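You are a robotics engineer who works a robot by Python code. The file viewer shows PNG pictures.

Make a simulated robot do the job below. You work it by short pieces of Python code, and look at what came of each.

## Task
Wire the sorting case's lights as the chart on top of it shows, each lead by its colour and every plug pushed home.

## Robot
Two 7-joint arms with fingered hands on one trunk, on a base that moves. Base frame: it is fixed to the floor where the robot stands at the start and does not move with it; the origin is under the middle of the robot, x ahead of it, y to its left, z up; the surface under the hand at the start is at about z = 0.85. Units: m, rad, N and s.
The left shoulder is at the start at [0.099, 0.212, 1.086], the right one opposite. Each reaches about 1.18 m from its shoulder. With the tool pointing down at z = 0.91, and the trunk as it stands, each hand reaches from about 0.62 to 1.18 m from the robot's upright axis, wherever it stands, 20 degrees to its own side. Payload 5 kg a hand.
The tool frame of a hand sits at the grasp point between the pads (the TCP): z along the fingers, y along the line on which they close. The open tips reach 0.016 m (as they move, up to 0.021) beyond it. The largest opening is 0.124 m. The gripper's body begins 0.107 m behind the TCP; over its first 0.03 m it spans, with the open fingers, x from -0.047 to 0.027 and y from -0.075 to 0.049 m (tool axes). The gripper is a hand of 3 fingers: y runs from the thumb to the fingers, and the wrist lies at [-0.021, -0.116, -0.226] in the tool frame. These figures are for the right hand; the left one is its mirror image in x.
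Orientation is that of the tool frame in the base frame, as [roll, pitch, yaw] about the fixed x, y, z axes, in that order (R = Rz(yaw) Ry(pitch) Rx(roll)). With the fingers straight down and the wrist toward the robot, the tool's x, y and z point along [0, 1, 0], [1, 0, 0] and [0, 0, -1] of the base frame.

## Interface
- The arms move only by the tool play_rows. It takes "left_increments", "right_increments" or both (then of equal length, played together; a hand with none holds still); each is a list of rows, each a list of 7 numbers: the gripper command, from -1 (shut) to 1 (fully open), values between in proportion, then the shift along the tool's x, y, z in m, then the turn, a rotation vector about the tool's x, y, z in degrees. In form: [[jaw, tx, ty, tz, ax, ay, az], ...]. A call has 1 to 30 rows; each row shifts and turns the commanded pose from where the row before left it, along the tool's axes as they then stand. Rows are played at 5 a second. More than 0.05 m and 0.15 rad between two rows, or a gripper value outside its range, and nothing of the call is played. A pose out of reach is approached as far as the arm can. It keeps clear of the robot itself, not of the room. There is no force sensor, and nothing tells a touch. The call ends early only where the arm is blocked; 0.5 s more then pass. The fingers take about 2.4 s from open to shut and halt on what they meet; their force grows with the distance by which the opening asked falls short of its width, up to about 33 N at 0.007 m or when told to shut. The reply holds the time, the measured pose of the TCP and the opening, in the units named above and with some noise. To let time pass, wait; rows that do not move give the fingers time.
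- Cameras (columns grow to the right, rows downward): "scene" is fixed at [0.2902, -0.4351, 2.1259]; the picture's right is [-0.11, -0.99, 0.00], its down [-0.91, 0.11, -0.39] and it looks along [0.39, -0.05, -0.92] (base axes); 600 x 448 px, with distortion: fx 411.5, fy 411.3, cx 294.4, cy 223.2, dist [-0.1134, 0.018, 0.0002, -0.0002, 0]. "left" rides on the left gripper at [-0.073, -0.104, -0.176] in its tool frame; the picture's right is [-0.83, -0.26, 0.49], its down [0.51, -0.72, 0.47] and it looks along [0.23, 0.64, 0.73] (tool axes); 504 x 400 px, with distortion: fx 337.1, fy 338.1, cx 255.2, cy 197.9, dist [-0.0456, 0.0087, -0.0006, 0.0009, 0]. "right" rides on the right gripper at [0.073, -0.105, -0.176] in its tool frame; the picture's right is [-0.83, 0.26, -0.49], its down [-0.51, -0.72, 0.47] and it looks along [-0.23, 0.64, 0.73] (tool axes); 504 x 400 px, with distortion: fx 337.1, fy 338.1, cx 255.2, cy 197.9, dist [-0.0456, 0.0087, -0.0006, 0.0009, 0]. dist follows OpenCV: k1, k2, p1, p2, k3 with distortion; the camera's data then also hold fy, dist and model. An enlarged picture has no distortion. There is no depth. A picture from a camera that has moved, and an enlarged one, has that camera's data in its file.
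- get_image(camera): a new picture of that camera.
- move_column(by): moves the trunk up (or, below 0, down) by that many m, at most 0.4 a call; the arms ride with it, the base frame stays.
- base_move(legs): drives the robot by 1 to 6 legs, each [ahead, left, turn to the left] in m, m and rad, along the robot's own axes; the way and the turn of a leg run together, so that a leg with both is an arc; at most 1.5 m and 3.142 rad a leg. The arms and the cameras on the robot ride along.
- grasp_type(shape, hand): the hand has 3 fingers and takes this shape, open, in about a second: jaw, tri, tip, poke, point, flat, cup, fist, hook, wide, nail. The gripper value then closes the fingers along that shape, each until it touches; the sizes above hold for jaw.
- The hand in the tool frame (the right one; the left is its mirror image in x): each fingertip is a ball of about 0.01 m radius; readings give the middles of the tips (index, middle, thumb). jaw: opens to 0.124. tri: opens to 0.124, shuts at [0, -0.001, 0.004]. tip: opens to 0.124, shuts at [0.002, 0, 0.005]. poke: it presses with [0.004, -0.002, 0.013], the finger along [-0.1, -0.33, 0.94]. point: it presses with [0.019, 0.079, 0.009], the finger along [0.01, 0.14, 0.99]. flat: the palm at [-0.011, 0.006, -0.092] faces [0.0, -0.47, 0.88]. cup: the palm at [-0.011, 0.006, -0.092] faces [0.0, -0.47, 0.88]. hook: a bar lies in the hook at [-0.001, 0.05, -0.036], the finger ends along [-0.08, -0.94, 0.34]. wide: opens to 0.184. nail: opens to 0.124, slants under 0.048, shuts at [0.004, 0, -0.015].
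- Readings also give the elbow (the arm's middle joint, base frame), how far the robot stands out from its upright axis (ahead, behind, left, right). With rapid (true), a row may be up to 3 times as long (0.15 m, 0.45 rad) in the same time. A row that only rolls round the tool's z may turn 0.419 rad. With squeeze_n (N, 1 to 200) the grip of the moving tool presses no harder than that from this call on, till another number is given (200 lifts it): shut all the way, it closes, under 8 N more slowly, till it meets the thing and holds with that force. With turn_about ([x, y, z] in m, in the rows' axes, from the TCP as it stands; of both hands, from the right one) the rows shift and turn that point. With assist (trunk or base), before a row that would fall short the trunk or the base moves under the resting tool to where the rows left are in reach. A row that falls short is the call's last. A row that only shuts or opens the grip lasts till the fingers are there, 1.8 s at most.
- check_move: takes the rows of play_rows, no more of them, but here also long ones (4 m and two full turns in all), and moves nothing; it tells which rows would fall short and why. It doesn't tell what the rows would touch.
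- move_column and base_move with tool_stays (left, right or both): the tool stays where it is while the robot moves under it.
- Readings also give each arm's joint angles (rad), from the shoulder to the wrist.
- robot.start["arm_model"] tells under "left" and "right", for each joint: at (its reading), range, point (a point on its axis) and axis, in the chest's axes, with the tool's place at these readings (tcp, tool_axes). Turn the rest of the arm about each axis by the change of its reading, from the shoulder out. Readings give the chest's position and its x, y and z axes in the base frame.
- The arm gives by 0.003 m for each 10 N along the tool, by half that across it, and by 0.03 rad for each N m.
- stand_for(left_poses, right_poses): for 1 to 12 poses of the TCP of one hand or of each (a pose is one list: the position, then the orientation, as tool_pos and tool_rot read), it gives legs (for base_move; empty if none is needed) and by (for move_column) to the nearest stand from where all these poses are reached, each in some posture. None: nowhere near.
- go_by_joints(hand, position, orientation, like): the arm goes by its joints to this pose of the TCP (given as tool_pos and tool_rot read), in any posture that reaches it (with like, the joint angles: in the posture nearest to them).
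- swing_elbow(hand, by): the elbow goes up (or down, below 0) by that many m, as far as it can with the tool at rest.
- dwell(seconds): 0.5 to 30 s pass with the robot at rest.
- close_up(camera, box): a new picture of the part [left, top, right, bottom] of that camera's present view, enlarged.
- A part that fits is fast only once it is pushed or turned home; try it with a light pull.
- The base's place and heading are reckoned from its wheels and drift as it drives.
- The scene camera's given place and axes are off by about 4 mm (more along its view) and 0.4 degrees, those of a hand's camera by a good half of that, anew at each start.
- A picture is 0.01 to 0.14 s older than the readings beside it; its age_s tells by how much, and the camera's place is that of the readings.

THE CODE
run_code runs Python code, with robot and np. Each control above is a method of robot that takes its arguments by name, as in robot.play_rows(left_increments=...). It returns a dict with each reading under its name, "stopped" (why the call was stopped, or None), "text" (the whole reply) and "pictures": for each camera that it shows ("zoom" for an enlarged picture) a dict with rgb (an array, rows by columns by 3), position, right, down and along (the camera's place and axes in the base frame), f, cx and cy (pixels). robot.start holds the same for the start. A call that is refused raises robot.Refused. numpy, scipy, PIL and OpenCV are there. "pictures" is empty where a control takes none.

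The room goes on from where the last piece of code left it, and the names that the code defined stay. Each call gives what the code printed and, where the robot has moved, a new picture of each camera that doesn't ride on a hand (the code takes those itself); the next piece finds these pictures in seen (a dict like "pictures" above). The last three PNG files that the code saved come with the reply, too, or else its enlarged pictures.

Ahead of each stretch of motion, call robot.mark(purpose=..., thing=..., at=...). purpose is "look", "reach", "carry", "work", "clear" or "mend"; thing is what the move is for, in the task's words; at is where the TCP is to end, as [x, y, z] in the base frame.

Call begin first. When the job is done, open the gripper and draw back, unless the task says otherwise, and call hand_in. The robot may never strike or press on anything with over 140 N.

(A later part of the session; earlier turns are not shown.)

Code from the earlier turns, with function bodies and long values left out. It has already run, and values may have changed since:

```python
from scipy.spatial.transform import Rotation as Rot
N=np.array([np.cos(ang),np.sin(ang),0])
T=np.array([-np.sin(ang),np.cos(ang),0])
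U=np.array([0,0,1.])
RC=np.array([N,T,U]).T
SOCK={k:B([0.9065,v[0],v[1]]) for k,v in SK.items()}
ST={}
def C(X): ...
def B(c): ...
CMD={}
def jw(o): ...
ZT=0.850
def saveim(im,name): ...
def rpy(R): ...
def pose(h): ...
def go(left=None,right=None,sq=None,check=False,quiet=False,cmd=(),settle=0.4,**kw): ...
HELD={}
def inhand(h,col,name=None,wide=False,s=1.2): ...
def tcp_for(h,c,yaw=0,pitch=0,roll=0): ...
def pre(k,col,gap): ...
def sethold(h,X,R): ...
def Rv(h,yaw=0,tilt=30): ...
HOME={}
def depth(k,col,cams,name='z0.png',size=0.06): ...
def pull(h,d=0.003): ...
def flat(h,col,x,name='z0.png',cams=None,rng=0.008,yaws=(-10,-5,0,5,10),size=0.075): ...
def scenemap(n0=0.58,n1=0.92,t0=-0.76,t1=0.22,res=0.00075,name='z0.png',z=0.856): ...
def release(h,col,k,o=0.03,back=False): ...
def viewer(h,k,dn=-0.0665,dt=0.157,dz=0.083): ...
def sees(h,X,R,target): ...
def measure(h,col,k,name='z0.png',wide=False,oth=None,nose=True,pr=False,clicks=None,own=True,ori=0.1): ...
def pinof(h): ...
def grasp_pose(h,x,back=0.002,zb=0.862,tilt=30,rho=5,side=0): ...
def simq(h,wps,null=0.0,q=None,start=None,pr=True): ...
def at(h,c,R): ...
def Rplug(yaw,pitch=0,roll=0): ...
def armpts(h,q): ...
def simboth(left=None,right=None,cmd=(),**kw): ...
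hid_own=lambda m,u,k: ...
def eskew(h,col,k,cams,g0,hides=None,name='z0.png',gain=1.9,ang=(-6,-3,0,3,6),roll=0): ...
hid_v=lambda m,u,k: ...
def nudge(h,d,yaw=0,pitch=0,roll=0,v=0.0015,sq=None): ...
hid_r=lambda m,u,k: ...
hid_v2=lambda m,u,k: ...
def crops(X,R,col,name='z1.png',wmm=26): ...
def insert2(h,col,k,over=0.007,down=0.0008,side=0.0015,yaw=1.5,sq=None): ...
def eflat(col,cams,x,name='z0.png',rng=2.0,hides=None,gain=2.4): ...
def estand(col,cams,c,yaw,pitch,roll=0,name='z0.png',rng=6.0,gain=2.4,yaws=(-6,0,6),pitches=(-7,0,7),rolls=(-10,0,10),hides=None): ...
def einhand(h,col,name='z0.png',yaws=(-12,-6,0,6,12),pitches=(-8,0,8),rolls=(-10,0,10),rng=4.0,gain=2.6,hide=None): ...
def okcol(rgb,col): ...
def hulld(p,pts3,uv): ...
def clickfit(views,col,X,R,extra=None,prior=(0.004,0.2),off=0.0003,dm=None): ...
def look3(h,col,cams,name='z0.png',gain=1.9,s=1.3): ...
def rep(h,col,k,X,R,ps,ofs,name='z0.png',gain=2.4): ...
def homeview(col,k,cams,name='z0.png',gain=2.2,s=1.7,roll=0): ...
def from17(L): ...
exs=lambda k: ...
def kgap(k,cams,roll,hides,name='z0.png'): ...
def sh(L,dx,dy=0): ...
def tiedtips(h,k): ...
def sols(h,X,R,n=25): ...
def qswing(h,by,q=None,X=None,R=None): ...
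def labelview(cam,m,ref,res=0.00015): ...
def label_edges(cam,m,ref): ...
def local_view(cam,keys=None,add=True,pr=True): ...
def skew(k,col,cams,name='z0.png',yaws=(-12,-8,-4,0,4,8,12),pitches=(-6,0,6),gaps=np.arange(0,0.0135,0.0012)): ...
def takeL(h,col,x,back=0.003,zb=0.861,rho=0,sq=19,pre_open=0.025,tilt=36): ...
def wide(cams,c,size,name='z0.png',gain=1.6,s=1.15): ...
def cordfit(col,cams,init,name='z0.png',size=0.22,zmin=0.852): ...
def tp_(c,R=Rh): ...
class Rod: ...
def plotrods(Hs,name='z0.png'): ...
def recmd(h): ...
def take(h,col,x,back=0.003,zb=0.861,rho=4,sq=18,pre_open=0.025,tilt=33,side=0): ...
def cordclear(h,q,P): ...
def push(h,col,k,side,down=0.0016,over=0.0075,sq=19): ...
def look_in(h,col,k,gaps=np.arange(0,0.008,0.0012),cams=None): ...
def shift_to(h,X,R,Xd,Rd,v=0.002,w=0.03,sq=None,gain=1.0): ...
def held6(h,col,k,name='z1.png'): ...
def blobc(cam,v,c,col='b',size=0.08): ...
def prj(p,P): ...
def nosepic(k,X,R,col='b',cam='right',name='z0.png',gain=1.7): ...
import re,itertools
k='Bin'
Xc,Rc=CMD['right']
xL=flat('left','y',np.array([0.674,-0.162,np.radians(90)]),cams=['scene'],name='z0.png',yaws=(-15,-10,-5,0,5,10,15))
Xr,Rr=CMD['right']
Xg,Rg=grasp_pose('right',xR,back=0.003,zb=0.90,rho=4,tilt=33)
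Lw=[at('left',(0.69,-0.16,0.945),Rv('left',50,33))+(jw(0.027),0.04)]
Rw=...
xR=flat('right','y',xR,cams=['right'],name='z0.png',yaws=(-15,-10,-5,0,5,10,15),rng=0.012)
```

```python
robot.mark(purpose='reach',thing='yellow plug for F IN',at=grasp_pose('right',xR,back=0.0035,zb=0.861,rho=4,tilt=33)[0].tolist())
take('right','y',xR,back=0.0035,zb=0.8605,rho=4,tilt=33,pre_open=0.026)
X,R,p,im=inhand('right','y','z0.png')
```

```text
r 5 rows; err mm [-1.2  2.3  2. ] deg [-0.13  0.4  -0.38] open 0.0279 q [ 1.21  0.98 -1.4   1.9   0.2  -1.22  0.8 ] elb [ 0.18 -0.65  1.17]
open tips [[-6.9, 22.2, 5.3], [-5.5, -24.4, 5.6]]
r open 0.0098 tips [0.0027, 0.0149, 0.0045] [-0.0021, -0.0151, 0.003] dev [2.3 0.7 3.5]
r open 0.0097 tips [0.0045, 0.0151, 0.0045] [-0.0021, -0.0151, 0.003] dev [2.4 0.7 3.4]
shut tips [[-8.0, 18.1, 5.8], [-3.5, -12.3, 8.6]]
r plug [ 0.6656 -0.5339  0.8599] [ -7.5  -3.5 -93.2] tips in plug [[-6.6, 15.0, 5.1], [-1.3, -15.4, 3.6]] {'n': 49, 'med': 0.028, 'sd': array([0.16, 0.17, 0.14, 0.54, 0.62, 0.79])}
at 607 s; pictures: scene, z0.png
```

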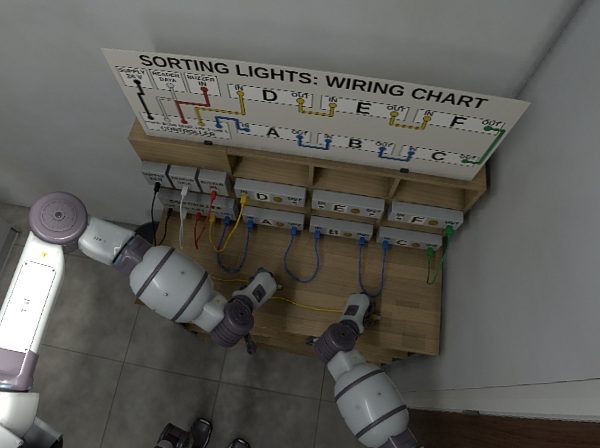

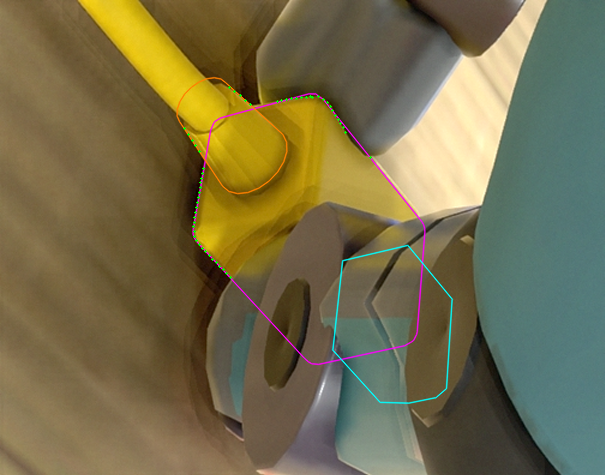

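```python
Rw=[tcp_for('right',(0.666,-0.533,0.872),yaw=-88,pitch=-2,roll=-5)+(None,0.012),tcp_for('right',(0.676,-0.527,0.882),yaw=-54,pitch=0,roll=-3)+(None,0.02)]
xL2=np.array([xL[0],xL[1],np.radians(80)])
Xl,Rl=grasp_pose('left',xL2,back=0.0035,zb=0.90,rho=4,tilt=33)
Lw=[at('left',(0.686,-0.161,0.938),Rv('left',54,33))+(None,0.02),(Xl,Rl,None,0.02)]
q=simboth(Lw,Rw)
for yw in (75,80,85,89):
    Xg,Rg=grasp_pose('left',np.array([xL[0],xL[1],np.radians(yw)]),back=0.0035,zb=0.861,rho=4,tilt=33)
    ql=simq('left',[(Xl,Rl),(Xg,Rg)],null=0.003,pr=False); print(yw,ql.round(2),round(min(np.linalg.norm(a-b)-ra-rb for a,ra in armpts('left',ql) for b,rb in armpts('right',q['right'])),3))
print([j['range'] for j in robot.start['arm_model']['left']['joints']] if 'joints' in robot.start['arm_model']['left'] else robot.start['arm_model']['left'].keys())
```

```text
1: gap 0.121(12,5) wall 0.041 chord 0.343 marg 0.47 0.61 q6 -1.52 -1.18
2: gap 0.110(12,12) wall 0.034 chord 0.338 marg 0.44 0.58 q6 -1.57 -1.09
3: gap 0.101(12,12) wall 0.027 chord 0.333 marg 0.37 0.57 q6 -1.64 -0.96
4: gap 0.098(12,12) wall 0.021 chord 0.329 marg 0.30 0.58 q6 -1.71 -0.82
5: gap 0.101(12,12) wall 0.016 chord 0.326 marg 0.24 0.59 q6 -1.77 -0.69
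6: gap 0.109(12,12) wall 0.013 chord 0.323 marg 0.18 0.61 q6 -1.83 -0.55
7: gap 0.117(12,12) wall 0.010 chord 0.321 marg 0.14 0.64 q6 -1.87 -0.45
8: gap 0.120(12,12) wall 0.010 chord 0.320 marg 0.13 0.65 q6 -1.88 -0.41
8: gap 0.120(12,12) wall 0.010 chord 0.320 marg 0.13 0.65 q6 -1.88 -0.41
75 [ 1.64  0.27 -1.99  1.83  0.59 -1.8   1.56] 0.13
80 [ 1.63  0.26 -1.96  1.79  0.63 -1.85  1.6 ] 0.121
85 [ 1.61  0.24 -1.94  1.75  0.67 -1.89  1.64] 0.115
89 [ 1.6   0.23 -1.92  1.72  0.7  -1.93  1.67] 0.113
dict_keys(['at', 'range', 'point', 'axis', 'slides', 'tcp', 'tool_axes'])
at 607 s; pictures: none, as the robot has not moved
```

```python
Xg,Rg=grasp_pose('left',np.array([xL[0],xL[1],np.radians(86)]),back=0.0035,zb=0.861,rho=4,tilt=33); ql=simq('left',[(Xl,Rl),(Xg,Rg)],null=0.003,pr=False)
for c,yw in [((0.668,-0.530,0.875),-85),((0.67,-0.528,0.878),-78),((0.674,-0.525,0.88),-70),((0.68,-0.52,0.88),-64)]:
    qr=simq('right',[tcp_for('right',c,yaw=yw,roll=-3)],null=0.003); print(yw,min((round(np.linalg.norm(a-b)-ra-rb,3),i,j) for i,(a,ra) in enumerate(armpts('left',ql)) for j,(b,rb) in enumerate(armpts('right',qr))))
print(robot.start['arm_model']['left']['range'])
```

```text
r [ 0.667 -0.525  0.883] err 0.0000 margin 0.57 q [ 1.19  1.06 -1.37  1.94  0.18 -1.01  0.78] elb [ 0.15 -0.67  1.19] wrist [ 0.51 -0.45  1.07] cam [ 0.53 -0.39  0.98]
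-85 (np.float64(0.013), 12, 12)
r [ 0.668 -0.523  0.886] err 0.0000 margin 0.57 q [ 1.2   1.1  -1.39  1.94  0.21 -0.88  0.7 ] elb [ 0.14 -0.67  1.2 ] wrist [ 0.51 -0.46  1.07] cam [ 0.52 -0.4   0.99]
-78 (np.float64(0.034), 12, 12)
r [ 0.672 -0.521  0.888] err 0.0000 margin 0.59 q [ 1.23  1.13 -1.41  1.93  0.27 -0.72  0.58] elb [ 0.13 -0.68  1.21] wrist [ 0.5  -0.48  1.07] cam [ 0.51 -0.42  0.99]
-70 (np.float64(0.057), 12, 12)
r [ 0.677 -0.516  0.888] err 0.0000 margin 0.61 q [ 1.26  1.14 -1.44  1.9   0.33 -0.62  0.48] elb [ 0.13 -0.68  1.22] wrist [ 0.51 -0.5   1.08] cam [ 0.5  -0.44  0.99]
-64 (np.float64(0.071), 12, 12)
[[-1.15192, 2.96706], [-0.40143, 2.56563], [-2.56563, 2.56563], [0.03491, 2.51327], [-2.86234, 2.86234], [-2.00713, 2.00713], [-3.00197, 3.00197]]
at 607 s; pictures: none, as the robot has not moved
```

```python
Rw=[tcp_for('right',(0.668,-0.532,0.870),yaw=-89,pitch=-2,roll=-6)+(None,0.012),tcp_for('right',(0.686,-0.518,0.880),yaw=-71,pitch=0,roll=-5)+(None,0.02)]
xL2=np.array([xL[0],xL[1],np.radians(83)])
Xl,Rl=grasp_pose('left',xL2,back=0.0035,zb=0.90,rho=4,tilt=33)
Lw=[at('left',(0.684,-0.161,0.932),Rv('left',60,33))+(None,0.02),(Xl,Rl,None,0.02)]
q=simboth(Lw,Rw); simq('right',Rw,null=0.003)
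robot.mark(purpose='reach',thing='yellow plug for E OUT',at=Xl.tolist())
go(left=Lw,right=Rw,sq=14)
xL=flat('left','y',xL2,cams=['left'],name='z0.png',yaws=(-15,-10,-5,0,5,10),rng=0.012)
X,R,p,im=inhand('right','y','z1.png',wide=True)
```

```text
1: gap 0.118(12,5) wall 0.043 chord 0.344 marg 0.47 0.61 q6 -1.53 -1.20
2: gap 0.100(12,12) wall 0.039 chord 0.338 marg 0.40 0.60 q6 -1.60 -1.15
3: gap 0.079(12,12) wall 0.034 chord 0.332 marg 0.33 0.59 q6 -1.68 -1.08
4: gap 0.062(12,12) wall 0.030 chord 0.325 marg 0.25 0.59 q6 -1.76 -0.98
5: gap 0.049(12,12) wall 0.026 chord 0.317 marg 0.18 0.59 q6 -1.83 -0.89
6: gap 0.043(12,12) wall 0.025 chord 0.310 marg 0.12 0.60 q6 -1.89 -0.81
7: gap 0.042(12,12) wall 0.024 chord 0.308 marg 0.10 0.61 q6 -1.90 -0.78
7: gap 0.042(12,12) wall 0.024 chord 0.308 marg 0.10 0.61 q6 -1.90 -0.78
r [ 0.668 -0.527  0.878] err 0.0000 margin 0.59 q [ 1.2   1.02 -1.38  1.92  0.2  -1.12  0.77] elb [ 0.17 -0.66  1.18] wrist [ 0.53 -0.43  1.07] cam [ 0.55 -0.38  0.98]
r [ 0.684 -0.514  0.888] err 0.0000 margin 0.61 q [ 1.24  1.08 -1.4   1.91  0.32 -0.79  0.54] elb [ 0.15 -0.67  1.2 ] wrist [ 0.52 -0.47  1.08] cam [ 0.52 -0.41  0.99]
l 7 rows; err mm [ 0.5 -0.6 -1.7] deg [-0.13  0.28  0.35] open 0.0282 q [ 1.71  0.24 -1.97  1.81  0.76 -1.87  1.66] elb [0.64 0.14 1.27]
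r 7 rows; err mm [-3.2  0.4 -3.7] deg [ 0.43 -0.05  0.22] open 0.0082 q [ 1.25  1.09 -1.42  1.91  0.31 -0.77  0.56] elb [ 0.14 -0.67  1.2 ]
flat y [ 0.6754 -0.158 ] 88.4 129 0.95
r plug [ 0.6825 -0.5179  0.8758] [ -1.1   1.7 -70.5] tips in plug [[-4.9, 15.3, 4.6], [-1.5, -15.8, 3.9]] {'n': 67, 'med': 0.038, 'sd': array([0.15, 0.16, 0.12, 0.44, 0.66, 0.79])}
at 609 s; pictures: scene, z0.png, z1.png
```

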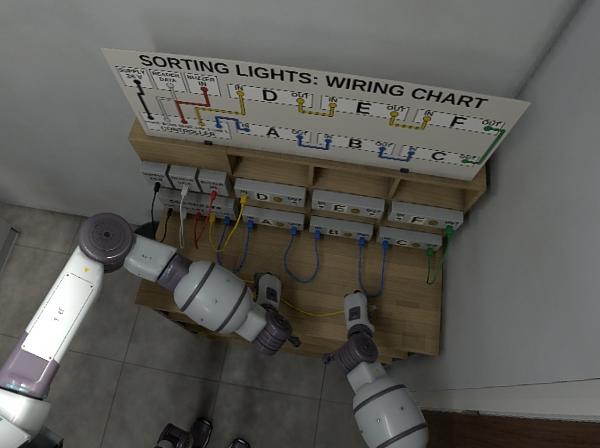

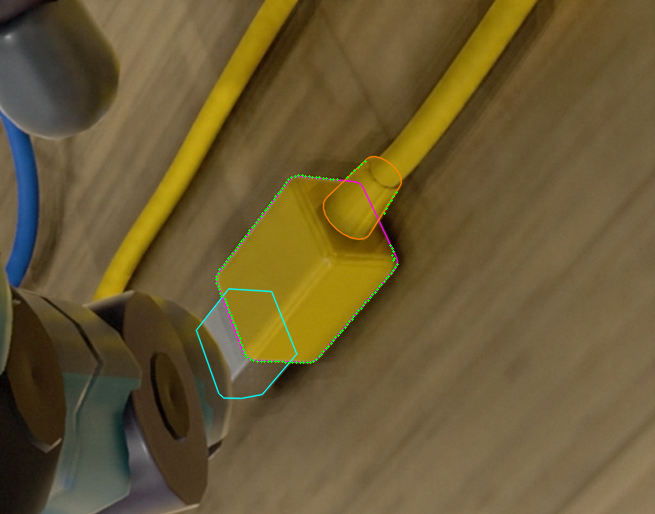

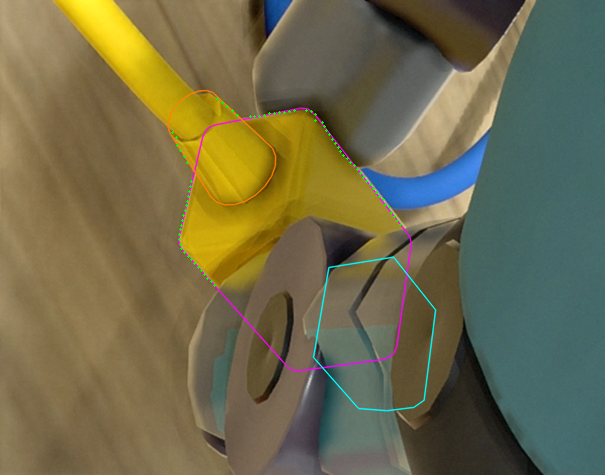

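```python
Xg,Rg=grasp_pose('left',xL,back=0.0035,zb=0.8605,rho=4,tilt=33)
r=go(left=[(Xg+0.013*U,Rg),(Xg,Rg)],check=True); simboth([(Xg+0.013*U,Rg),(Xg,Rg)])
if 'every row is in reach' in r['text']:
    robot.mark(purpose='reach',thing='yellow plug for E OUT',at=Xg.tolist())
    take('left','y',xL,back=0.0035,zb=0.8605,rho=4,tilt=33,pre_open=0.0245)
    X,R,p,im=inhand('left','y','z0.png',wide=True)
```

```text
2 rows: every row is in reach
left fingertips at the last pose, as now bent (base frame): [[0.632, -0.343, 0.86], [0.593, -0.355, 0.918], [0.585, -0.328, 0.86]]
1: gap 0.043(12,12) wall 0.023  marg 0.12 q6 -1.89
2: gap 0.046(12,12) wall 0.023  marg 0.13 q6 -1.88
2: gap 0.046(12,12) wall 0.023  marg 0.13 q6 -1.88
l 4 rows; err mm [-0.3 -0.3  2.4] deg [0.   0.14 0.42] open 0.0246 q [ 1.69  0.2  -2.03  1.73  0.8  -1.85  1.75] elb [0.64 0.12 1.26]
open tips [[-5.1, -22.1, 6.0], [-3.0, 19.9, 6.6]]
l open 0.0115 tips [-0.0027, 0.015, 0.0044] [0.0021, -0.0149, 0.0028] dev [-0.4 -0.8  2.3]
l open 0.0114 tips [-0.0027, 0.015, 0.0044] [0.0021, -0.0149, 0.0028] dev [-0.5 -0.9  2.3]
shut tips [[-6.7, -15.1, 5.8], [-3.6, 15.0, 7.5]]
l plug [ 0.6739 -0.163   0.8596] [ 21.7 -12.5  88.5] tips in plug [[-1.0, -14.2, 9.1], [2.5, 14.2, -1.1]] {'n': 31, 'med': 0.07, 'sd': array([0.16, 0.15, 0.11, 0.53, 0.29, 0.42])}
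at 612 s; pictures: scene, z0.png
```

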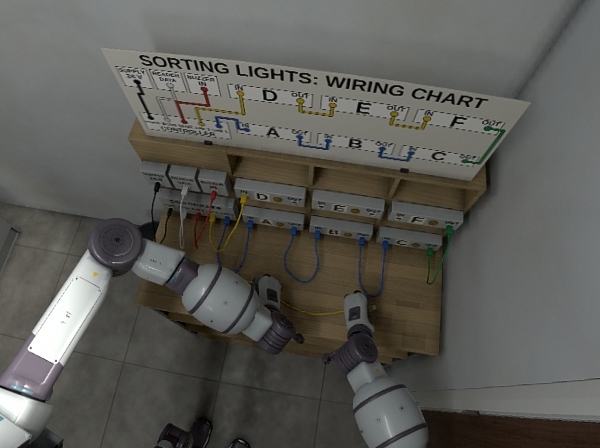

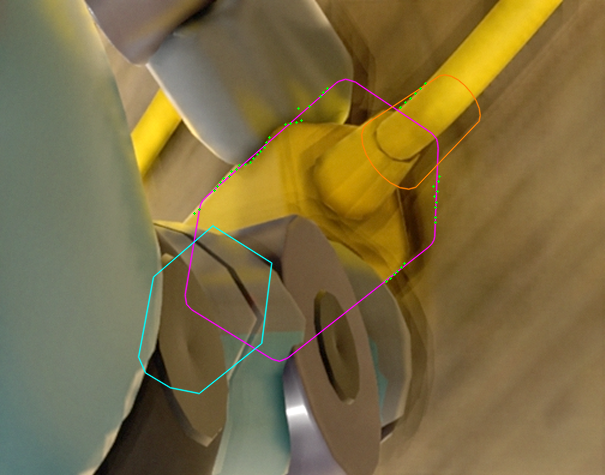

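```python
Xp=B([xL[0],xL[1],ZT+0.00675+0.002]); sethold('left',Xp,Rplug(np.degrees(xL[2]),0,3))
X,R,p,im=inhand('left','y','z0.png')
```

```text
l plug [ 0.675  -0.155   0.8592] [ 4.  -7.5 90.4] tips in plug [[-9.7, -14.9, 5.7], [-5.3, 15.1, 4.8]] {'n': 41, 'med': 0.037, 'sd': array([0.17, 0.24, 0.19, 0.69, 0.96, 1.16])}
at 612 s; pictures: z0.png
```

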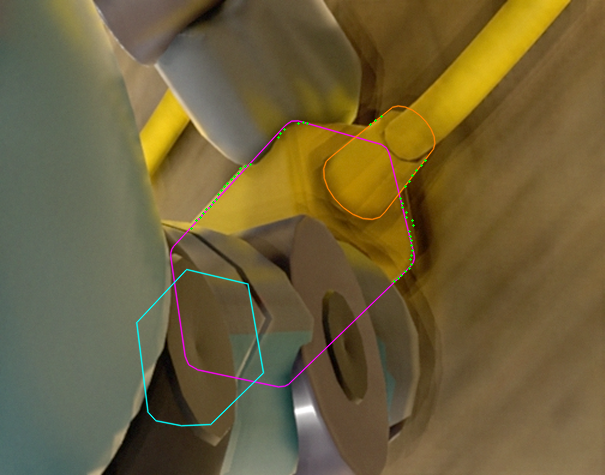

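```python
for h in ('left','right'):
    X,R=pose(h); print(h,'pinch',C(X+R@pinof(h)).round(4),'plug',C(X+R@HELD[h][0]).round(4),rpy(R@HELD[h][1]),ST[h+'_opening'],np.round(ST[h+'_joint angles'],2),C(ST[h+'_elbow']).round(2))
Xp=B([xL[0],xL[1],ZT+0.00675+0.002]); sethold('left',Xp,Rplug(np.degrees(xL[2]),-1,3))
scenemap(name='z0.png')
ims=[robot.get_image(camera=c)['pictures'][c]['rgb'] for c in('left','right')]
saveim(np.clip(np.hstack(ims)*1.5,0,255).astype(np.uint8),'a0.png')
```

```text
left pinch [ 0.6749 -0.1624  0.8627] plug [ 0.675  -0.155   0.8592] [ 4.  -7.5 90.4] 0.0114 [ 1.69  0.2  -2.03  1.74  0.8  -1.86  1.75] [0.64 0.12 1.26]
right pinch [ 0.6817 -0.5152  0.8802] plug [ 0.6826 -0.5179  0.8754] [ -1.1   1.7 -70.5] 0.0083 [ 1.24  1.09 -1.42  1.91  0.31 -0.77  0.56] [ 0.14 -0.67  1.2 ]
at 612 s; pictures: z0.png, a0.png
```

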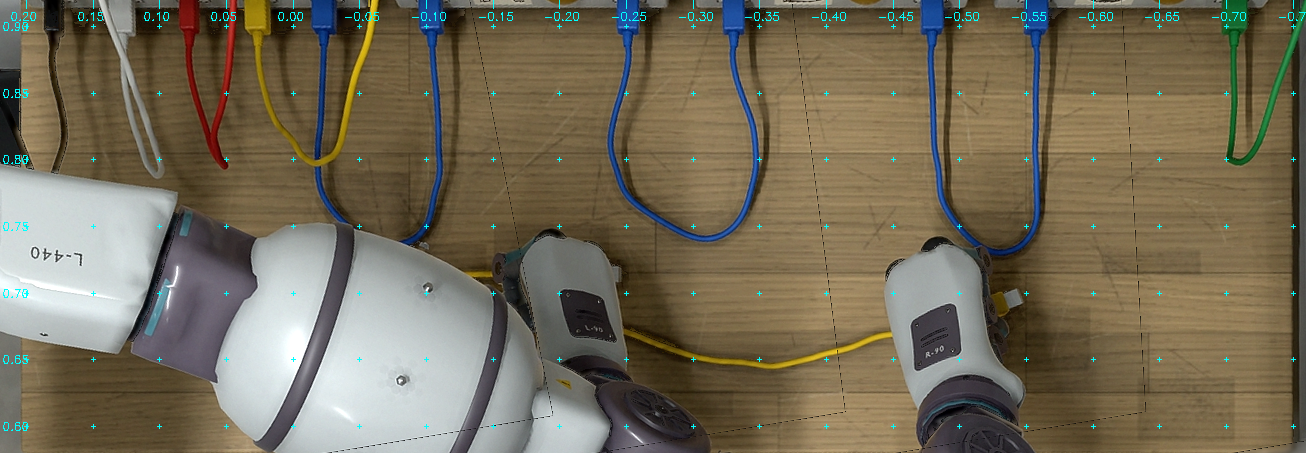

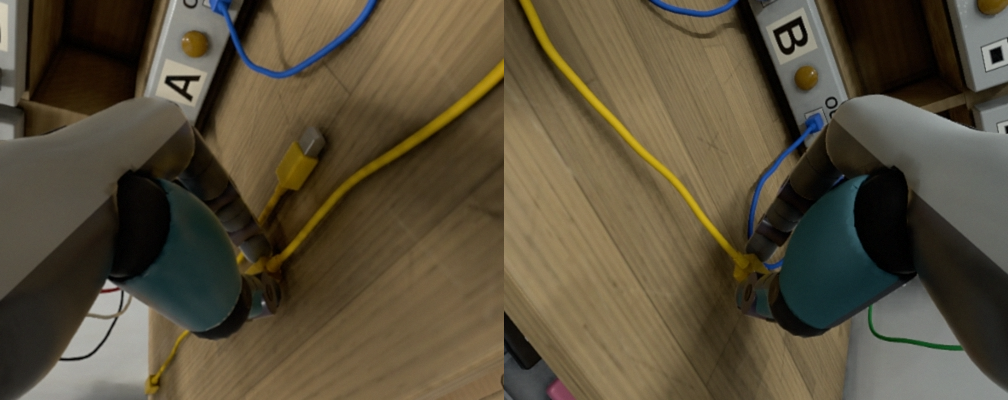

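```python
k='Fin'
Xv,Rv_=viewer('left',k)
Lw=[tcp_for('left',(0.680,-0.170,0.885),yaw=84,roll=2)+(None,0.015),at('left',(0.745,-0.255,0.985),Rv('left',45,32))+(None,0.035),at('left',(0.81,-0.35,1.10),Rv('left',12,31))+(None,0.035),(Xv,Rv_,None,0.03)]
Rw=[tcp_for('right',(0.692,-0.512,0.895),yaw=-69,roll=-2)+(None,0.015),tcp_for('right',(0.775,-0.51,0.975),yaw=-40,roll=-1)+(None,0.035),tcp_for('right',(0.845,-0.538,1.055),yaw=-10)+(None,0.035),tcp_for('right',pre(k,'y',0.007))+(None,0.02)]
q=simboth(Lw,Rw); simq('right',Rw,null=0.003); simq('left',Lw,null=0.003)
print(sees('left',Xv,Rv_,SOCK[k]-0.005*N))
go(left=Lw,right=Rw,check=True)
```

```text
1: gap 0.043(12,12) wall 0.024 chord 0.312 marg 0.15 0.61 q6 -1.85 -0.77
2: gap 0.039(12,12) wall 0.024 chord 0.307 marg 0.16 0.60 q6 -1.85 -0.78
3: gap 0.032(12,12) wall 0.024 chord 0.299 marg 0.17 0.60 q6 -1.84 -0.80
4: gap 0.039(12,12) wall 0.022 chord 0.291 marg 0.20 0.60 q6 -1.81 -0.76
5: gap 0.055(12,12) wall 0.020 chord 0.283 marg 0.26 0.62 q6 -1.75 -0.68
6: gap 0.072(12,12) wall 0.018 chord 0.274 marg 0.32 0.65 q6 -1.68 -0.61
7: gap 0.090(12,12) wall 0.018 chord 0.263 marg 0.40 0.68 q6 -1.61 -0.55
8: gap 0.108(12,12) wall 0.017 chord 0.252 marg 0.48 0.72 q6 -1.53 -0.49
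9: gap 0.108(8,8) wall 0.018 chord 0.241 marg 0.56 0.77 q6 -1.45 -0.43
10: gap 0.098(8,8) wall 0.019 chord 0.230 marg 0.57 0.82 q6 -1.36 -0.40
11: gap 0.091(8,8) wall 0.021 chord 0.219 marg 0.59 0.86 q6 -1.28 -0.40
12: gap 0.086(8,8) wall 0.025 chord 0.211 marg 0.60 0.92 q6 -1.19 -0.48
13: gap 0.083(8,8) wall 0.029 chord 0.203 marg 0.62 0.85 q6 -1.10 -0.59
14: gap 0.082(8,8) wall 0.036 chord 0.197 marg 0.64 0.75 q6 -1.00 -0.72
15: gap 0.077(9,9) wall 0.038 chord 0.192 marg 0.66 0.68 q6 -0.91 -0.85
16: gap 0.072(9,8) wall 0.031 chord 0.187 marg 0.67 0.63 q6 -0.82 -0.98
17: gap 0.066(9,8) wall 0.027 chord 0.182 marg 0.68 0.61 q6 -0.76 -1.08
18: gap 0.062(9,8) wall 0.024 chord 0.178 marg 0.68 0.60 q6 -0.71 -1.17
19: gap 0.060(9,8) wall 0.018 chord 0.177 marg 0.67 0.60 q6 -0.70 -1.23
20: gap 0.060(9,8) wall 0.016 chord 0.177 marg 0.67 0.60 q6 -0.70 -1.26
20: gap 0.060(9,8) wall 0.016 chord 0.177 marg 0.67 0.60 q6 -0.70 -1.26
r [ 0.69  -0.507  0.904] err 0.0000 margin 0.60 q [ 1.27  1.08 -1.41  1.92  0.35 -0.8   0.49] elb [ 0.15 -0.67  1.21] wrist [ 0.53 -0.46  1.09] cam [ 0.53 -0.41  1.01]
r [ 0.771 -0.507  0.984] err 0.0000 margin 0.83 q [ 1.66  1.05 -1.68  1.69  1.35 -0.4  -0.59] elb [ 0.2  -0.68  1.29] wrist [ 0.61 -0.55  1.17] cam [ 0.58 -0.5   1.08]
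r [ 0.84  -0.537  1.064] err 0.0000 margin 0.64 q [ 1.6   0.86 -1.37  1.18  2.22 -0.97 -1.8 ] elb [ 0.28 -0.64  1.27] wrist [ 0.72 -0.66  1.25] cam [ 0.67 -0.63  1.16]
r [ 0.868 -0.551  1.085] err 0.0000 margin 0.62 q [ 1.63  0.71 -1.28  0.88  2.24 -1.26 -2.  ] elb [ 0.34 -0.6   1.27] wrist [ 0.77 -0.69  1.27] cam [ 0.72 -0.67  1.18]
l [ 0.679 -0.177  0.893] err 0.0000 margin 0.17 q [ 1.72  0.22 -2.01  1.79  0.76 -1.84  1.71] elb [0.64 0.12 1.27] wrist [ 0.54 -0.26  1.08] cam [ 0.55 -0.32  0.99]
l [ 0.744 -0.257  0.989] err 0.0000 margin 0.58 q [ 1.92  0.29 -1.99  1.82  0.69 -1.35  1.11] elb [0.65 0.16 1.36] wrist [ 0.59 -0.25  1.19] cam [ 0.56 -0.29  1.1 ]
l [ 0.808 -0.351  1.104] err 0.0000 margin 0.68 q [ 2.03  0.31 -1.89  1.63  0.96 -0.83  0.41] elb [0.64 0.17 1.42] wrist [ 0.69 -0.26  1.31] cam [ 0.64 -0.28  1.22]
l [ 0.84  -0.394  1.159] err 0.0000 margin 0.67 q [ 2.03  0.27 -1.8   1.44  1.31 -0.72 -0.09] elb [0.64 0.15 1.42] wrist [ 0.75 -0.28  1.37] cam [ 0.69 -0.29  1.28]
clear 9 mm, px 254,185, dist 0.39, az -51, el 31
20 rows: every row is in reach
left fingertips at the last pose, as now bent (base frame): [[0.704, -0.617, 1.148], [0.687, -0.592, 1.218], [0.715, -0.589, 1.152]]
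right fingertips at the last pose, as now bent (base frame): [[0.697, -0.748, 1.081], [0.665, -0.768, 1.153], [0.692, -0.78, 1.081]]
at 612 s; pictures: scene
```

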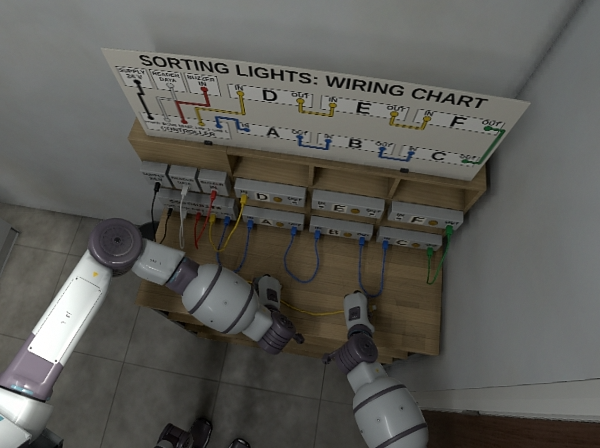

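```python
Lw=[tcp_for('left',(0.680,-0.165,0.885),yaw=82,roll=2)+(None,0.015),at('left',(0.745,-0.245,0.98),Rv('left',45,32))+(None,0.03),at('left',(0.81,-0.345,1.095),Rv('left',12,31))+(None,0.03),(Xv,Rv_,None,0.025)]
Rw=[tcp_for('right',(0.694,-0.512,0.897),yaw=-69,roll=-2)+(None,0.015),tcp_for('right',(0.785,-0.498,0.975),yaw=-40,roll=-1)+(None,0.03),tcp_for('right',(0.845,-0.533,1.055),yaw=-10)+(None,0.03),tcp_for('right',pre(k,'y',0.007))+(None,0.02)]
robot.mark(purpose='carry',thing='yellow lead to F IN and E OUT',at=Rw[-1][0].tolist())
go(left=Lw,right=Rw,sq=15,w=0.10)
X,R=measure('right','y',k,wide=True)
ims=[robot.get_image(camera=c)['pictures'][c]['rgb'] for c in('left','right')]
saveim(np.clip(np.hstack(ims)*1.5,0,255).astype(np.uint8),'a0.png')
```

```text
l 21 rows; err mm [ 1.6 -0.5 -4.9] deg [0.2  0.16 0.17] open 0.0125 q [ 2.12  0.24 -1.96  1.43  1.4  -0.61 -0.05] elb [0.63 0.13 1.46]
r 21 rows; err mm [1.5 0.3 1.6] deg [-0.18  0.5  -0.14] open 0.0086 q [ 1.65  0.71 -1.35  0.87  2.29 -1.25 -2.01] elb [ 0.34 -0.6   1.29]
  own [4.6 0.9 1.6] tip [-4.8  0.6 -0.5] 73
  two [4.6 1.1 2.3] tip [-3.7  2.1 -1.6] [79, 43] 95
  nose 1 shift mm [0.  0.1] score 0.66 0.56
r Fin plug [3.8 0.6 2.7] tip-sock [-3.7  2.5 -1.3] tips [[-6.5, 14.0, 6.2], [-5.0, -16.6, 7.4]] [76, 113] 126 [-0.   0.1  0.   0.1]
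at 617 s; pictures: scene, z0.png, a0.png
```

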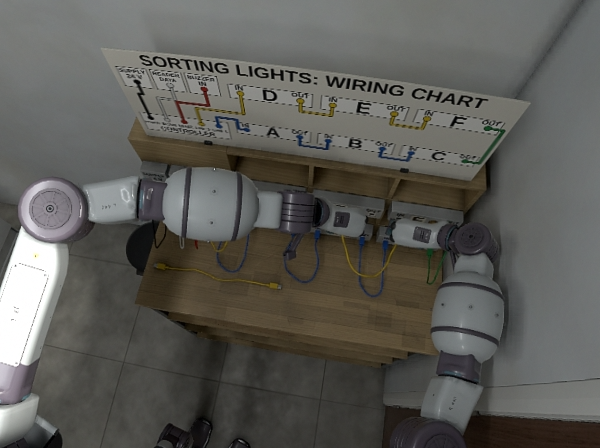

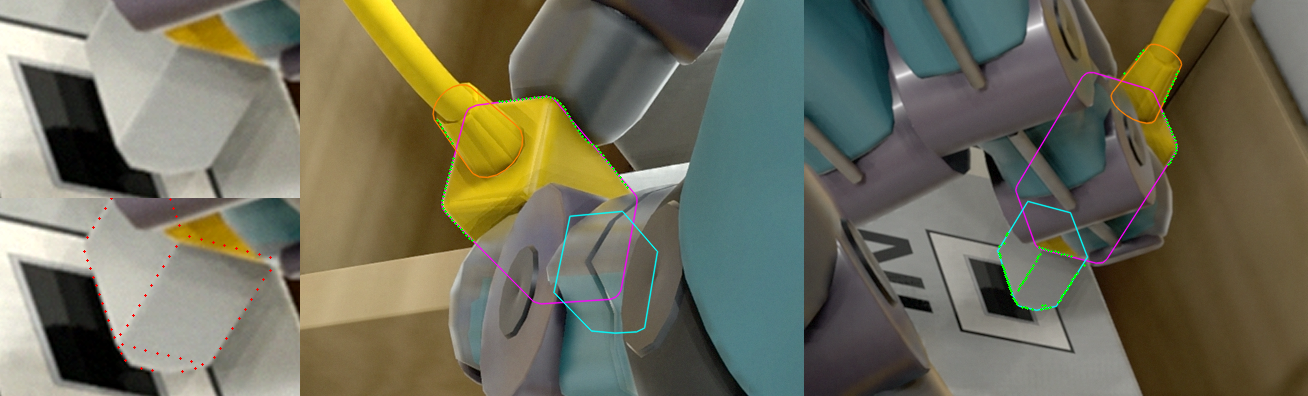

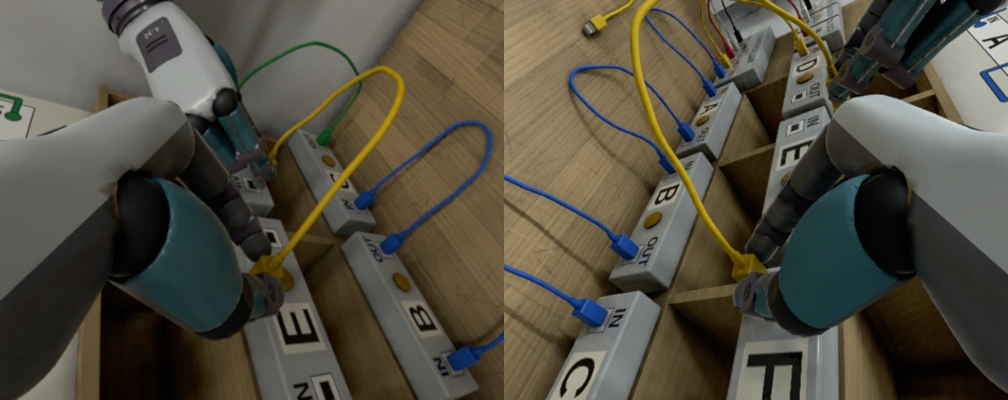

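```python
robot.mark(purpose='work',thing='yellow plug into F IN',at=tcp_for('right',pre(k,'y',-0.013))[0].tolist())
nudge('right',[0.0025,-0.0007,0.0009],yaw=-2.6,pitch=-0.7,roll=-3.9,v=0.003)
X,R=measure('right','y',k,name='z1.png')
nosepic(k,X,R,col='y',cam='left')
```

```text
r 3 rows; err mm [2.8 0.6 1.9] deg [-0.02  0.08 -0.  ] open 0.0098 q [ 1.69  0.75 -1.4   0.97  2.25 -1.15 -1.96] elb [ 0.33 -0.61  1.29]
  own [-2.4  0.2 -0.7] tip [-1.8 -1.8  1.6] 61
  two [-1.7  0.2 -0.7] tip [-0.9 -1.   0.9] [83, 39] 88
  nose 1 shift mm [0.  0.4] score 0.79 0.67
r Fin plug [-4.3 -0.1 -0.5] tip-sock [-0.7 -0.7  1.1] tips [[-5.8, 14.2, 6.4], [-2.8, -16.9, 6.6]] [82, 102] 126 [-0.1  0.1 -0.1  0. ]
px/mm n,t,z [[-8.4, 12.5], [4.6, 12.7], [-15.3, -3.1]]
at 619 s; pictures: scene, z1.png, z0.png
```

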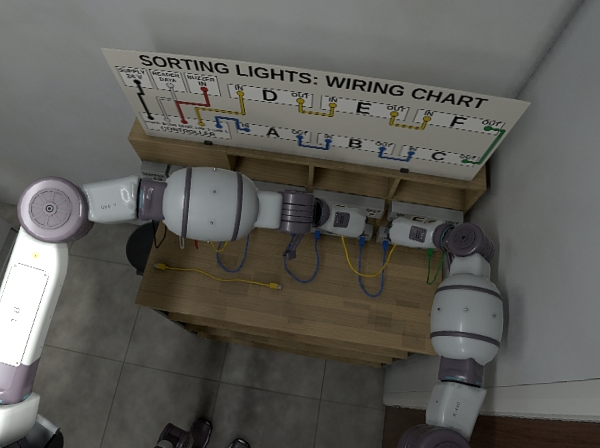

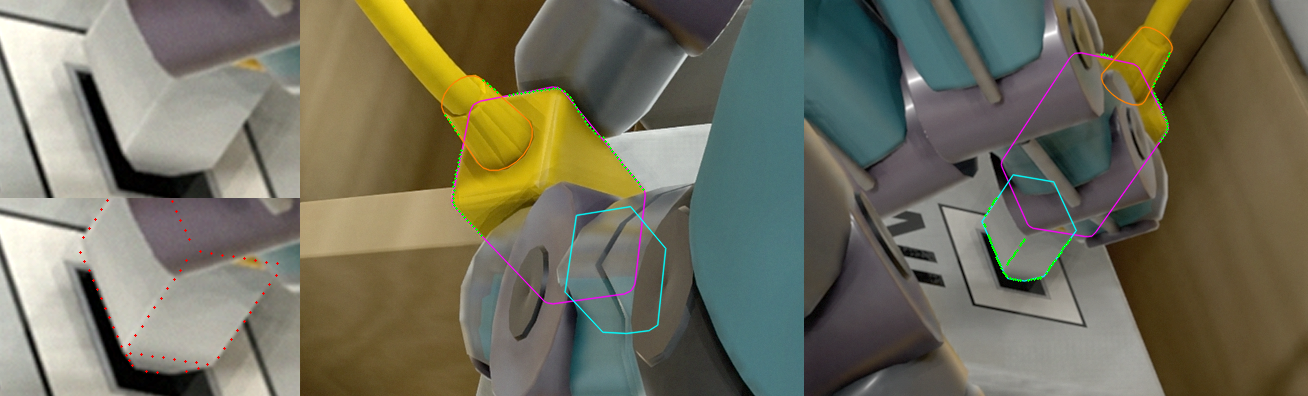

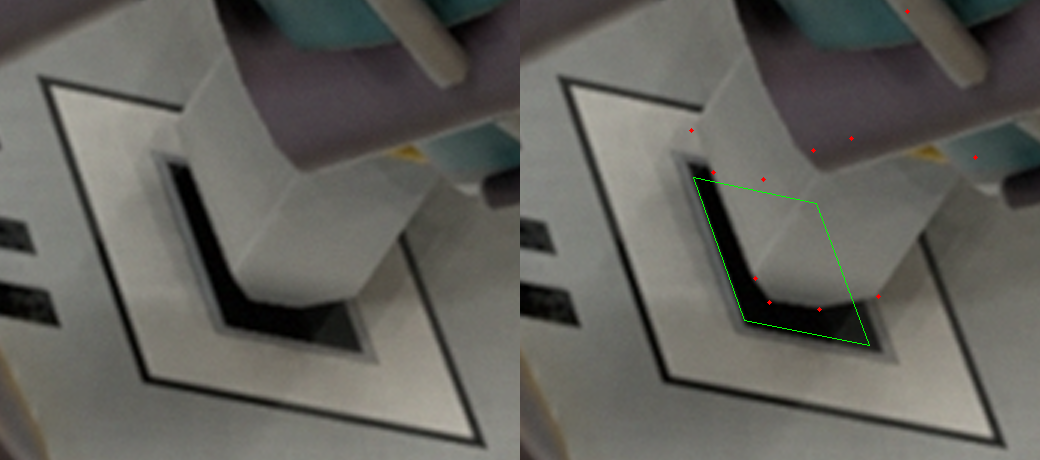

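```python
def enter(h,d,fwd,yaw=0,pitch=0,roll=0,sq=None):
    X,R=CMD[h]; P=X+R@pinof(h); R2=RC@Rot.from_euler('xyz',[roll,pitch,yaw],degrees=True).as_matrix()@RC.T@R; X1=P+RC@np.array(d)-R2@pinof(h)
    go(**{h:[(X1,R2,None,0.002),(X1+fwd*N,R2,None,0.002)]},w=0.03,cmd=(h,),ease=False,sq=sq)
enter('right',[0.0,0.0007,-0.0008],0.004,yaw=0.4,roll=1.8)
X,R=held6('right','y',k)
nosepic(k,X,R,col='y',cam='left')
```

```text
r 4 rows; err mm [ 3.  -0.3  1.3] deg [-0.2   0.28  0.2 ] open 0.0108 q [ 1.68  0.73 -1.39  0.93  2.27 -1.18 -1.98] elb [ 0.33 -0.61  1.28]
y plug [ 0.883  -0.5514  1.076 ] [-0.5  1.   2.5] nose over table mm 221.5 {'n': [84, 44], 'inl': 100, 'off': array([-0. ,  0. , -0.1, -0.5])}
tip-sock [ 2.5  0.8 -0.4] tips in plug [[-5.6, 14.7, 4.9], [-2.8, -16.3, 6.4]]
px/mm n,t,z [[-8.4, 12.5], [4.6, 12.7], [-15.3, -3.1]]
at 620 s; pictures: scene, z1.png, z0.png
```

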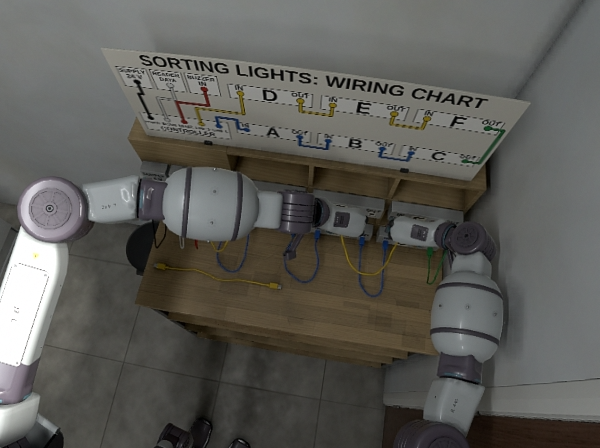

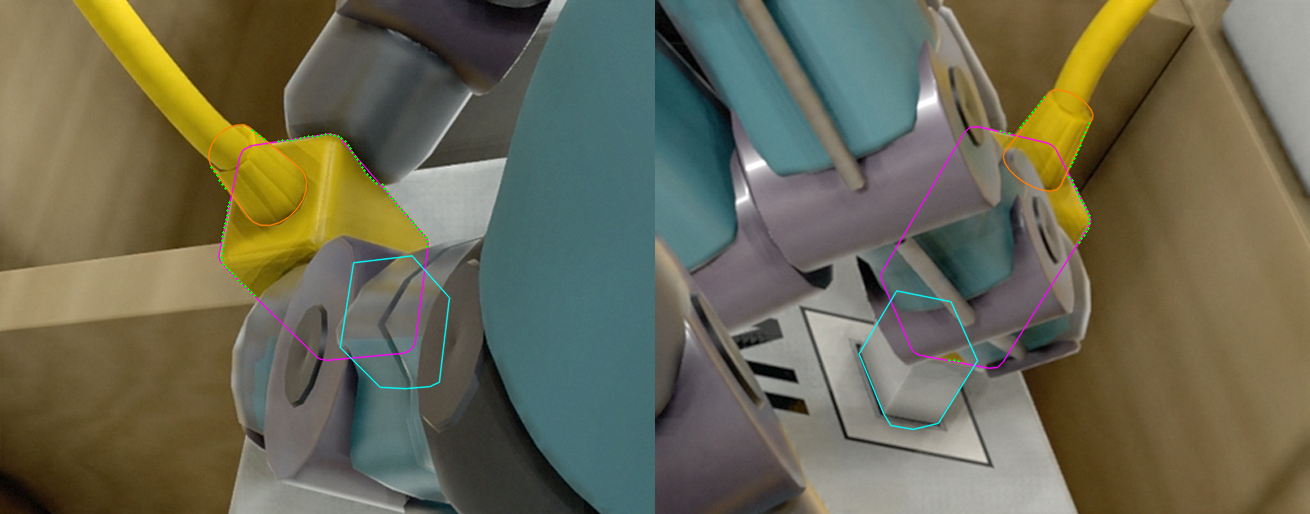

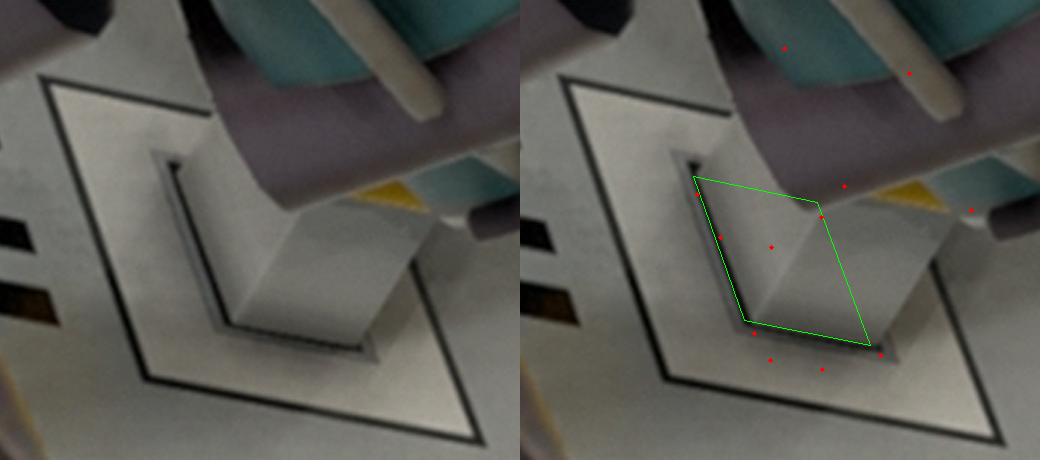

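```python
Xc,Rc=CMD['right']
go(right=[(Xc+RC@[0.005,0.0002,-0.0004],Rc,None,0.003),(Xc+RC@[0.0158,-0.0003,-0.0017],Rc,None,0.003)],cmd=('right',),ease=False,sq=19)
X,R=look_in('right','y',k,gaps=np.arange(0.0,0.0105,0.001))
```

```text
r 6 rows; err mm [-2.5 -0.6  2.1] deg [-0.25  0.54  0.18] open 0.0092 q [ 1.69  0.69 -1.38  0.86  2.26 -1.21 -2.  ] elb [ 0.35 -0.59  1.29]
[(np.float64(0.77), np.float64(1.0), 0, 0), (np.float64(0.77), np.float64(0.0), 0, 0), (np.float64(0.68), np.float64(0.0), 4, 0), (np.float64(0.65), np.float64(0.0), 0, 3)]
Fin front-sock [-0.33  0.02  0.1 ] tip-sock [12.8  0.4  0.1] [-0.2 -0.2  1.6] [71, 47] 84 [0.1 0.  0.1 0. ]
tips in plug [[-4.7, 13.4, 4.4], [-3.8, -15.6, 4.6]]
at 622 s; pictures: scene, z0.png
```

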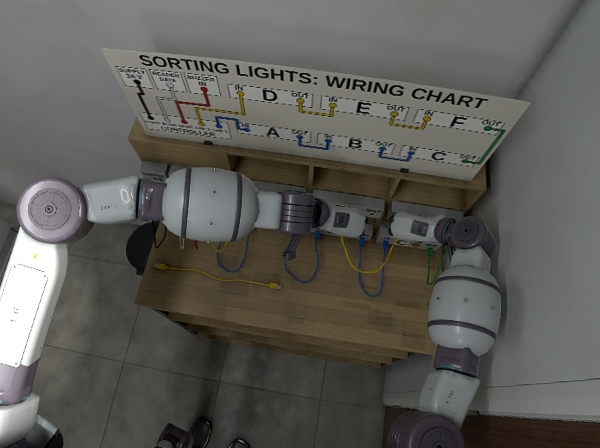

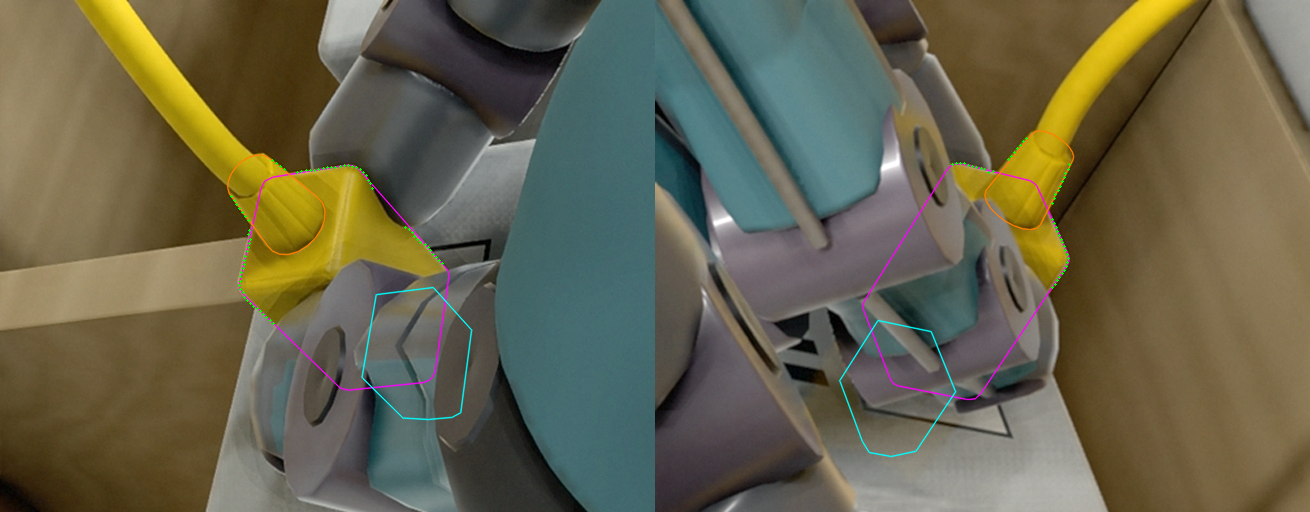

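```python
Xc,Rc=CMD['right']; HOME['right']=(Xc-0.0060*N+0.0011*U,Rc)
pull('right',0.003)
g=depth(k,'y',['left','right'],name='z1.png')
X,R,p,im=inhand('left','y','z0.png')
k='Eout'; XE,RE=tcp_for('left',pre(k,'y',-0.013)); qE=simq('left',[(XE,RE)],null=0.003); AE=armpts('left',qE); res=[]
for n_,t_,z_,yaw,tilt in itertools.product((0.82,0.84,0.86),(-0.57,-0.585,-0.60),(1.16,1.19,1.216),(0,-10,-20),(30,38)):
    Xv,Rv_=at('right',(n_,t_,z_),Rv('right',yaw,tilt)); s=sees('right',Xv,Rv_,SOCK[k]-0.005*N); cl=int(re.match(r'clear (-?\d+)',s).group(1))
    if cl<8: continue
    q=simq('right',[(Xv,Rv_)],pr=False,null=0.003); A_=armpts('right',q); wall=min(C(b)[1]-rb for b,rb in A_)+0.765
    gp=min(np.linalg.norm(a-b)-ra-rb for a,ra in A_ for b,rb in AE)
    if wall>0.012 and gp>0.015: res.append((round(float(wall),3),round(float(gp),3),(n_,t_,z_,yaw,tilt),s))
res.sort(key=lambda r:-int(re.search(r'az (-?\d+)',r[3]).group(1)))
for r in res[:25]: print(r)
```

```text
r 2 rows; err mm [ 4.7 -0.   0.3] deg [-0.3   0.26  0.06] open 0.0087 q [ 1.68  0.7  -1.37  0.89  2.26 -1.19 -1.98] elb [ 0.35 -0.6   1.28]
Fin gap mm 0.38 each [0.0, 0.0] [-0.7 -1.2  1.7] [40, 71] 72 [ 0.1 -0.   0.1 -0. ]
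l plug [ 0.8511 -0.3944  1.1448] [ 2.8  3.  -4.8] tips in plug [[-7.5, -16.2, 3.7], [-6.8, 16.3, 6.2]] {'n': 49, 'med': 0.033, 'sd': array([0.19, 0.19, 0.15, 0.37, 0.53, 0.58])}
l [ 0.885 -0.475  1.085] err 0.0000 margin 0.46 q [ 1.98  0.06 -1.95  1.16  1.21 -0.56  0.07] elb [0.63 0.05 1.39] wrist [ 0.77 -0.36  1.28] cam [ 0.72 -0.38  1.19]
(0.024, 0.018, (0.86, -0.57, 1.19, 0, 30), 'clear 25 mm, px 205,221, dist 0.36, az 46, el 40')
(0.025, 0.041, (0.86, -0.57, 1.216, 0, 30), 'clear 30 mm, px 187,223, dist 0.38, az 46, el 43')
(0.012, 0.016, (0.86, -0.6, 1.16, -10, 30), 'clear 27 mm, px 227,178, dist 0.36, az 44, el 35')
(0.013, 0.034, (0.86, -0.6, 1.19, -10, 30), 'clear 33 mm, px 206,183, dist 0.37, az 44, el 39')
(0.013, 0.054, (0.86, -0.6, 1.216, -10, 30), 'clear 37 mm, px 188,187, dist 0.39, az 44, el 42')
(0.019, 0.021, (0.84, -0.57, 1.19, 0, 30), 'clear 17 mm, px 216,232, dist 0.37, az 43, el 39')
(0.02, 0.04, (0.84, -0.57, 1.216, 0, 30), 'clear 24 mm, px 198,235, dist 0.39, az 43, el 42')
(0.018, 0.038, (0.86, -0.57, 1.216, 0, 38), 'clear 36 mm, px 174,212, dist 0.37, az 43, el 39')
(0.014, 0.02, (0.84, -0.57, 1.19, 0, 38), 'clear 26 mm, px 202,224, dist 0.37, az 41, el 35')
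(0.014, 0.039, (0.84, -0.57, 1.216, 0, 38), 'clear 31 mm, px 183,224, dist 0.39, az 41, el 38')
(0.022, 0.024, (0.86, -0.585, 1.19, -10, 30), 'clear 32 mm, px 202,194, dist 0.37, az 41, el 40')
(0.022, 0.046, (0.86, -0.585, 1.216, -10, 30), 'clear 36 mm, px 184,198, dist 0.38, az 41, el 43')
(0.015, 0.029, (0.82, -0.57, 1.19, 0, 30), 'clear 9 mm, px 225,243, dist 0.39, az 40, el 37')
(0.016, 0.042, (0.82, -0.57, 1.216, 0, 30), 'clear 19 mm, px 208,245, dist 0.40, az 40, el 40')
(0.018, 0.026, (0.84, -0.585, 1.19, -10, 30), 'clear 27 mm, px 213,204, dist 0.38, az 39, el 38')
(0.018, 0.047, (0.84, -0.585, 1.216, -10, 30), 'clear 31 mm, px 196,207, dist 0.39, az 39, el 41')
(0.031, 0.016, (0.86, -0.57, 1.19, -10, 30), 'clear 31 mm, px 198,206, dist 0.36, az 39, el 41')
(0.032, 0.04, (0.86, -0.57, 1.216, -10, 30), 'clear 35 mm, px 180,209, dist 0.38, az 39, el 44')
(0.019, 0.02, (0.86, -0.585, 1.19, -10, 38), 'clear 37 mm, px 192,184, dist 0.36, az 39, el 36')
(0.019, 0.042, (0.86, -0.585, 1.216, -10, 38), 'clear 42 mm, px 172,186, dist 0.38, az 39, el 39')
(0.022, 0.033, (0.86, -0.6, 1.19, -20, 30), 'clear 39 mm, px 194,167, dist 0.36, az 38, el 40')
(0.023, 0.053, (0.86, -0.6, 1.216, -20, 30), 'clear 43 mm, px 176,172, dist 0.38, az 38, el 43')
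(0.014, 0.031, (0.82, -0.585, 1.19, -10, 30), 'clear 18 mm, px 223,213, dist 0.39, az 37, el 37')
(0.014, 0.052, (0.82, -0.585, 1.216, -10, 30), 'clear 26 mm, px 206,216, dist 0.41, az 37, el 40')
(0.027, 0.017, (0.84, -0.57, 1.19, -10, 30), 'clear 25 mm, px 210,216, dist 0.37, az 37, el 39')
at 622 s; pictures: scene, z1.png, z0.png
```

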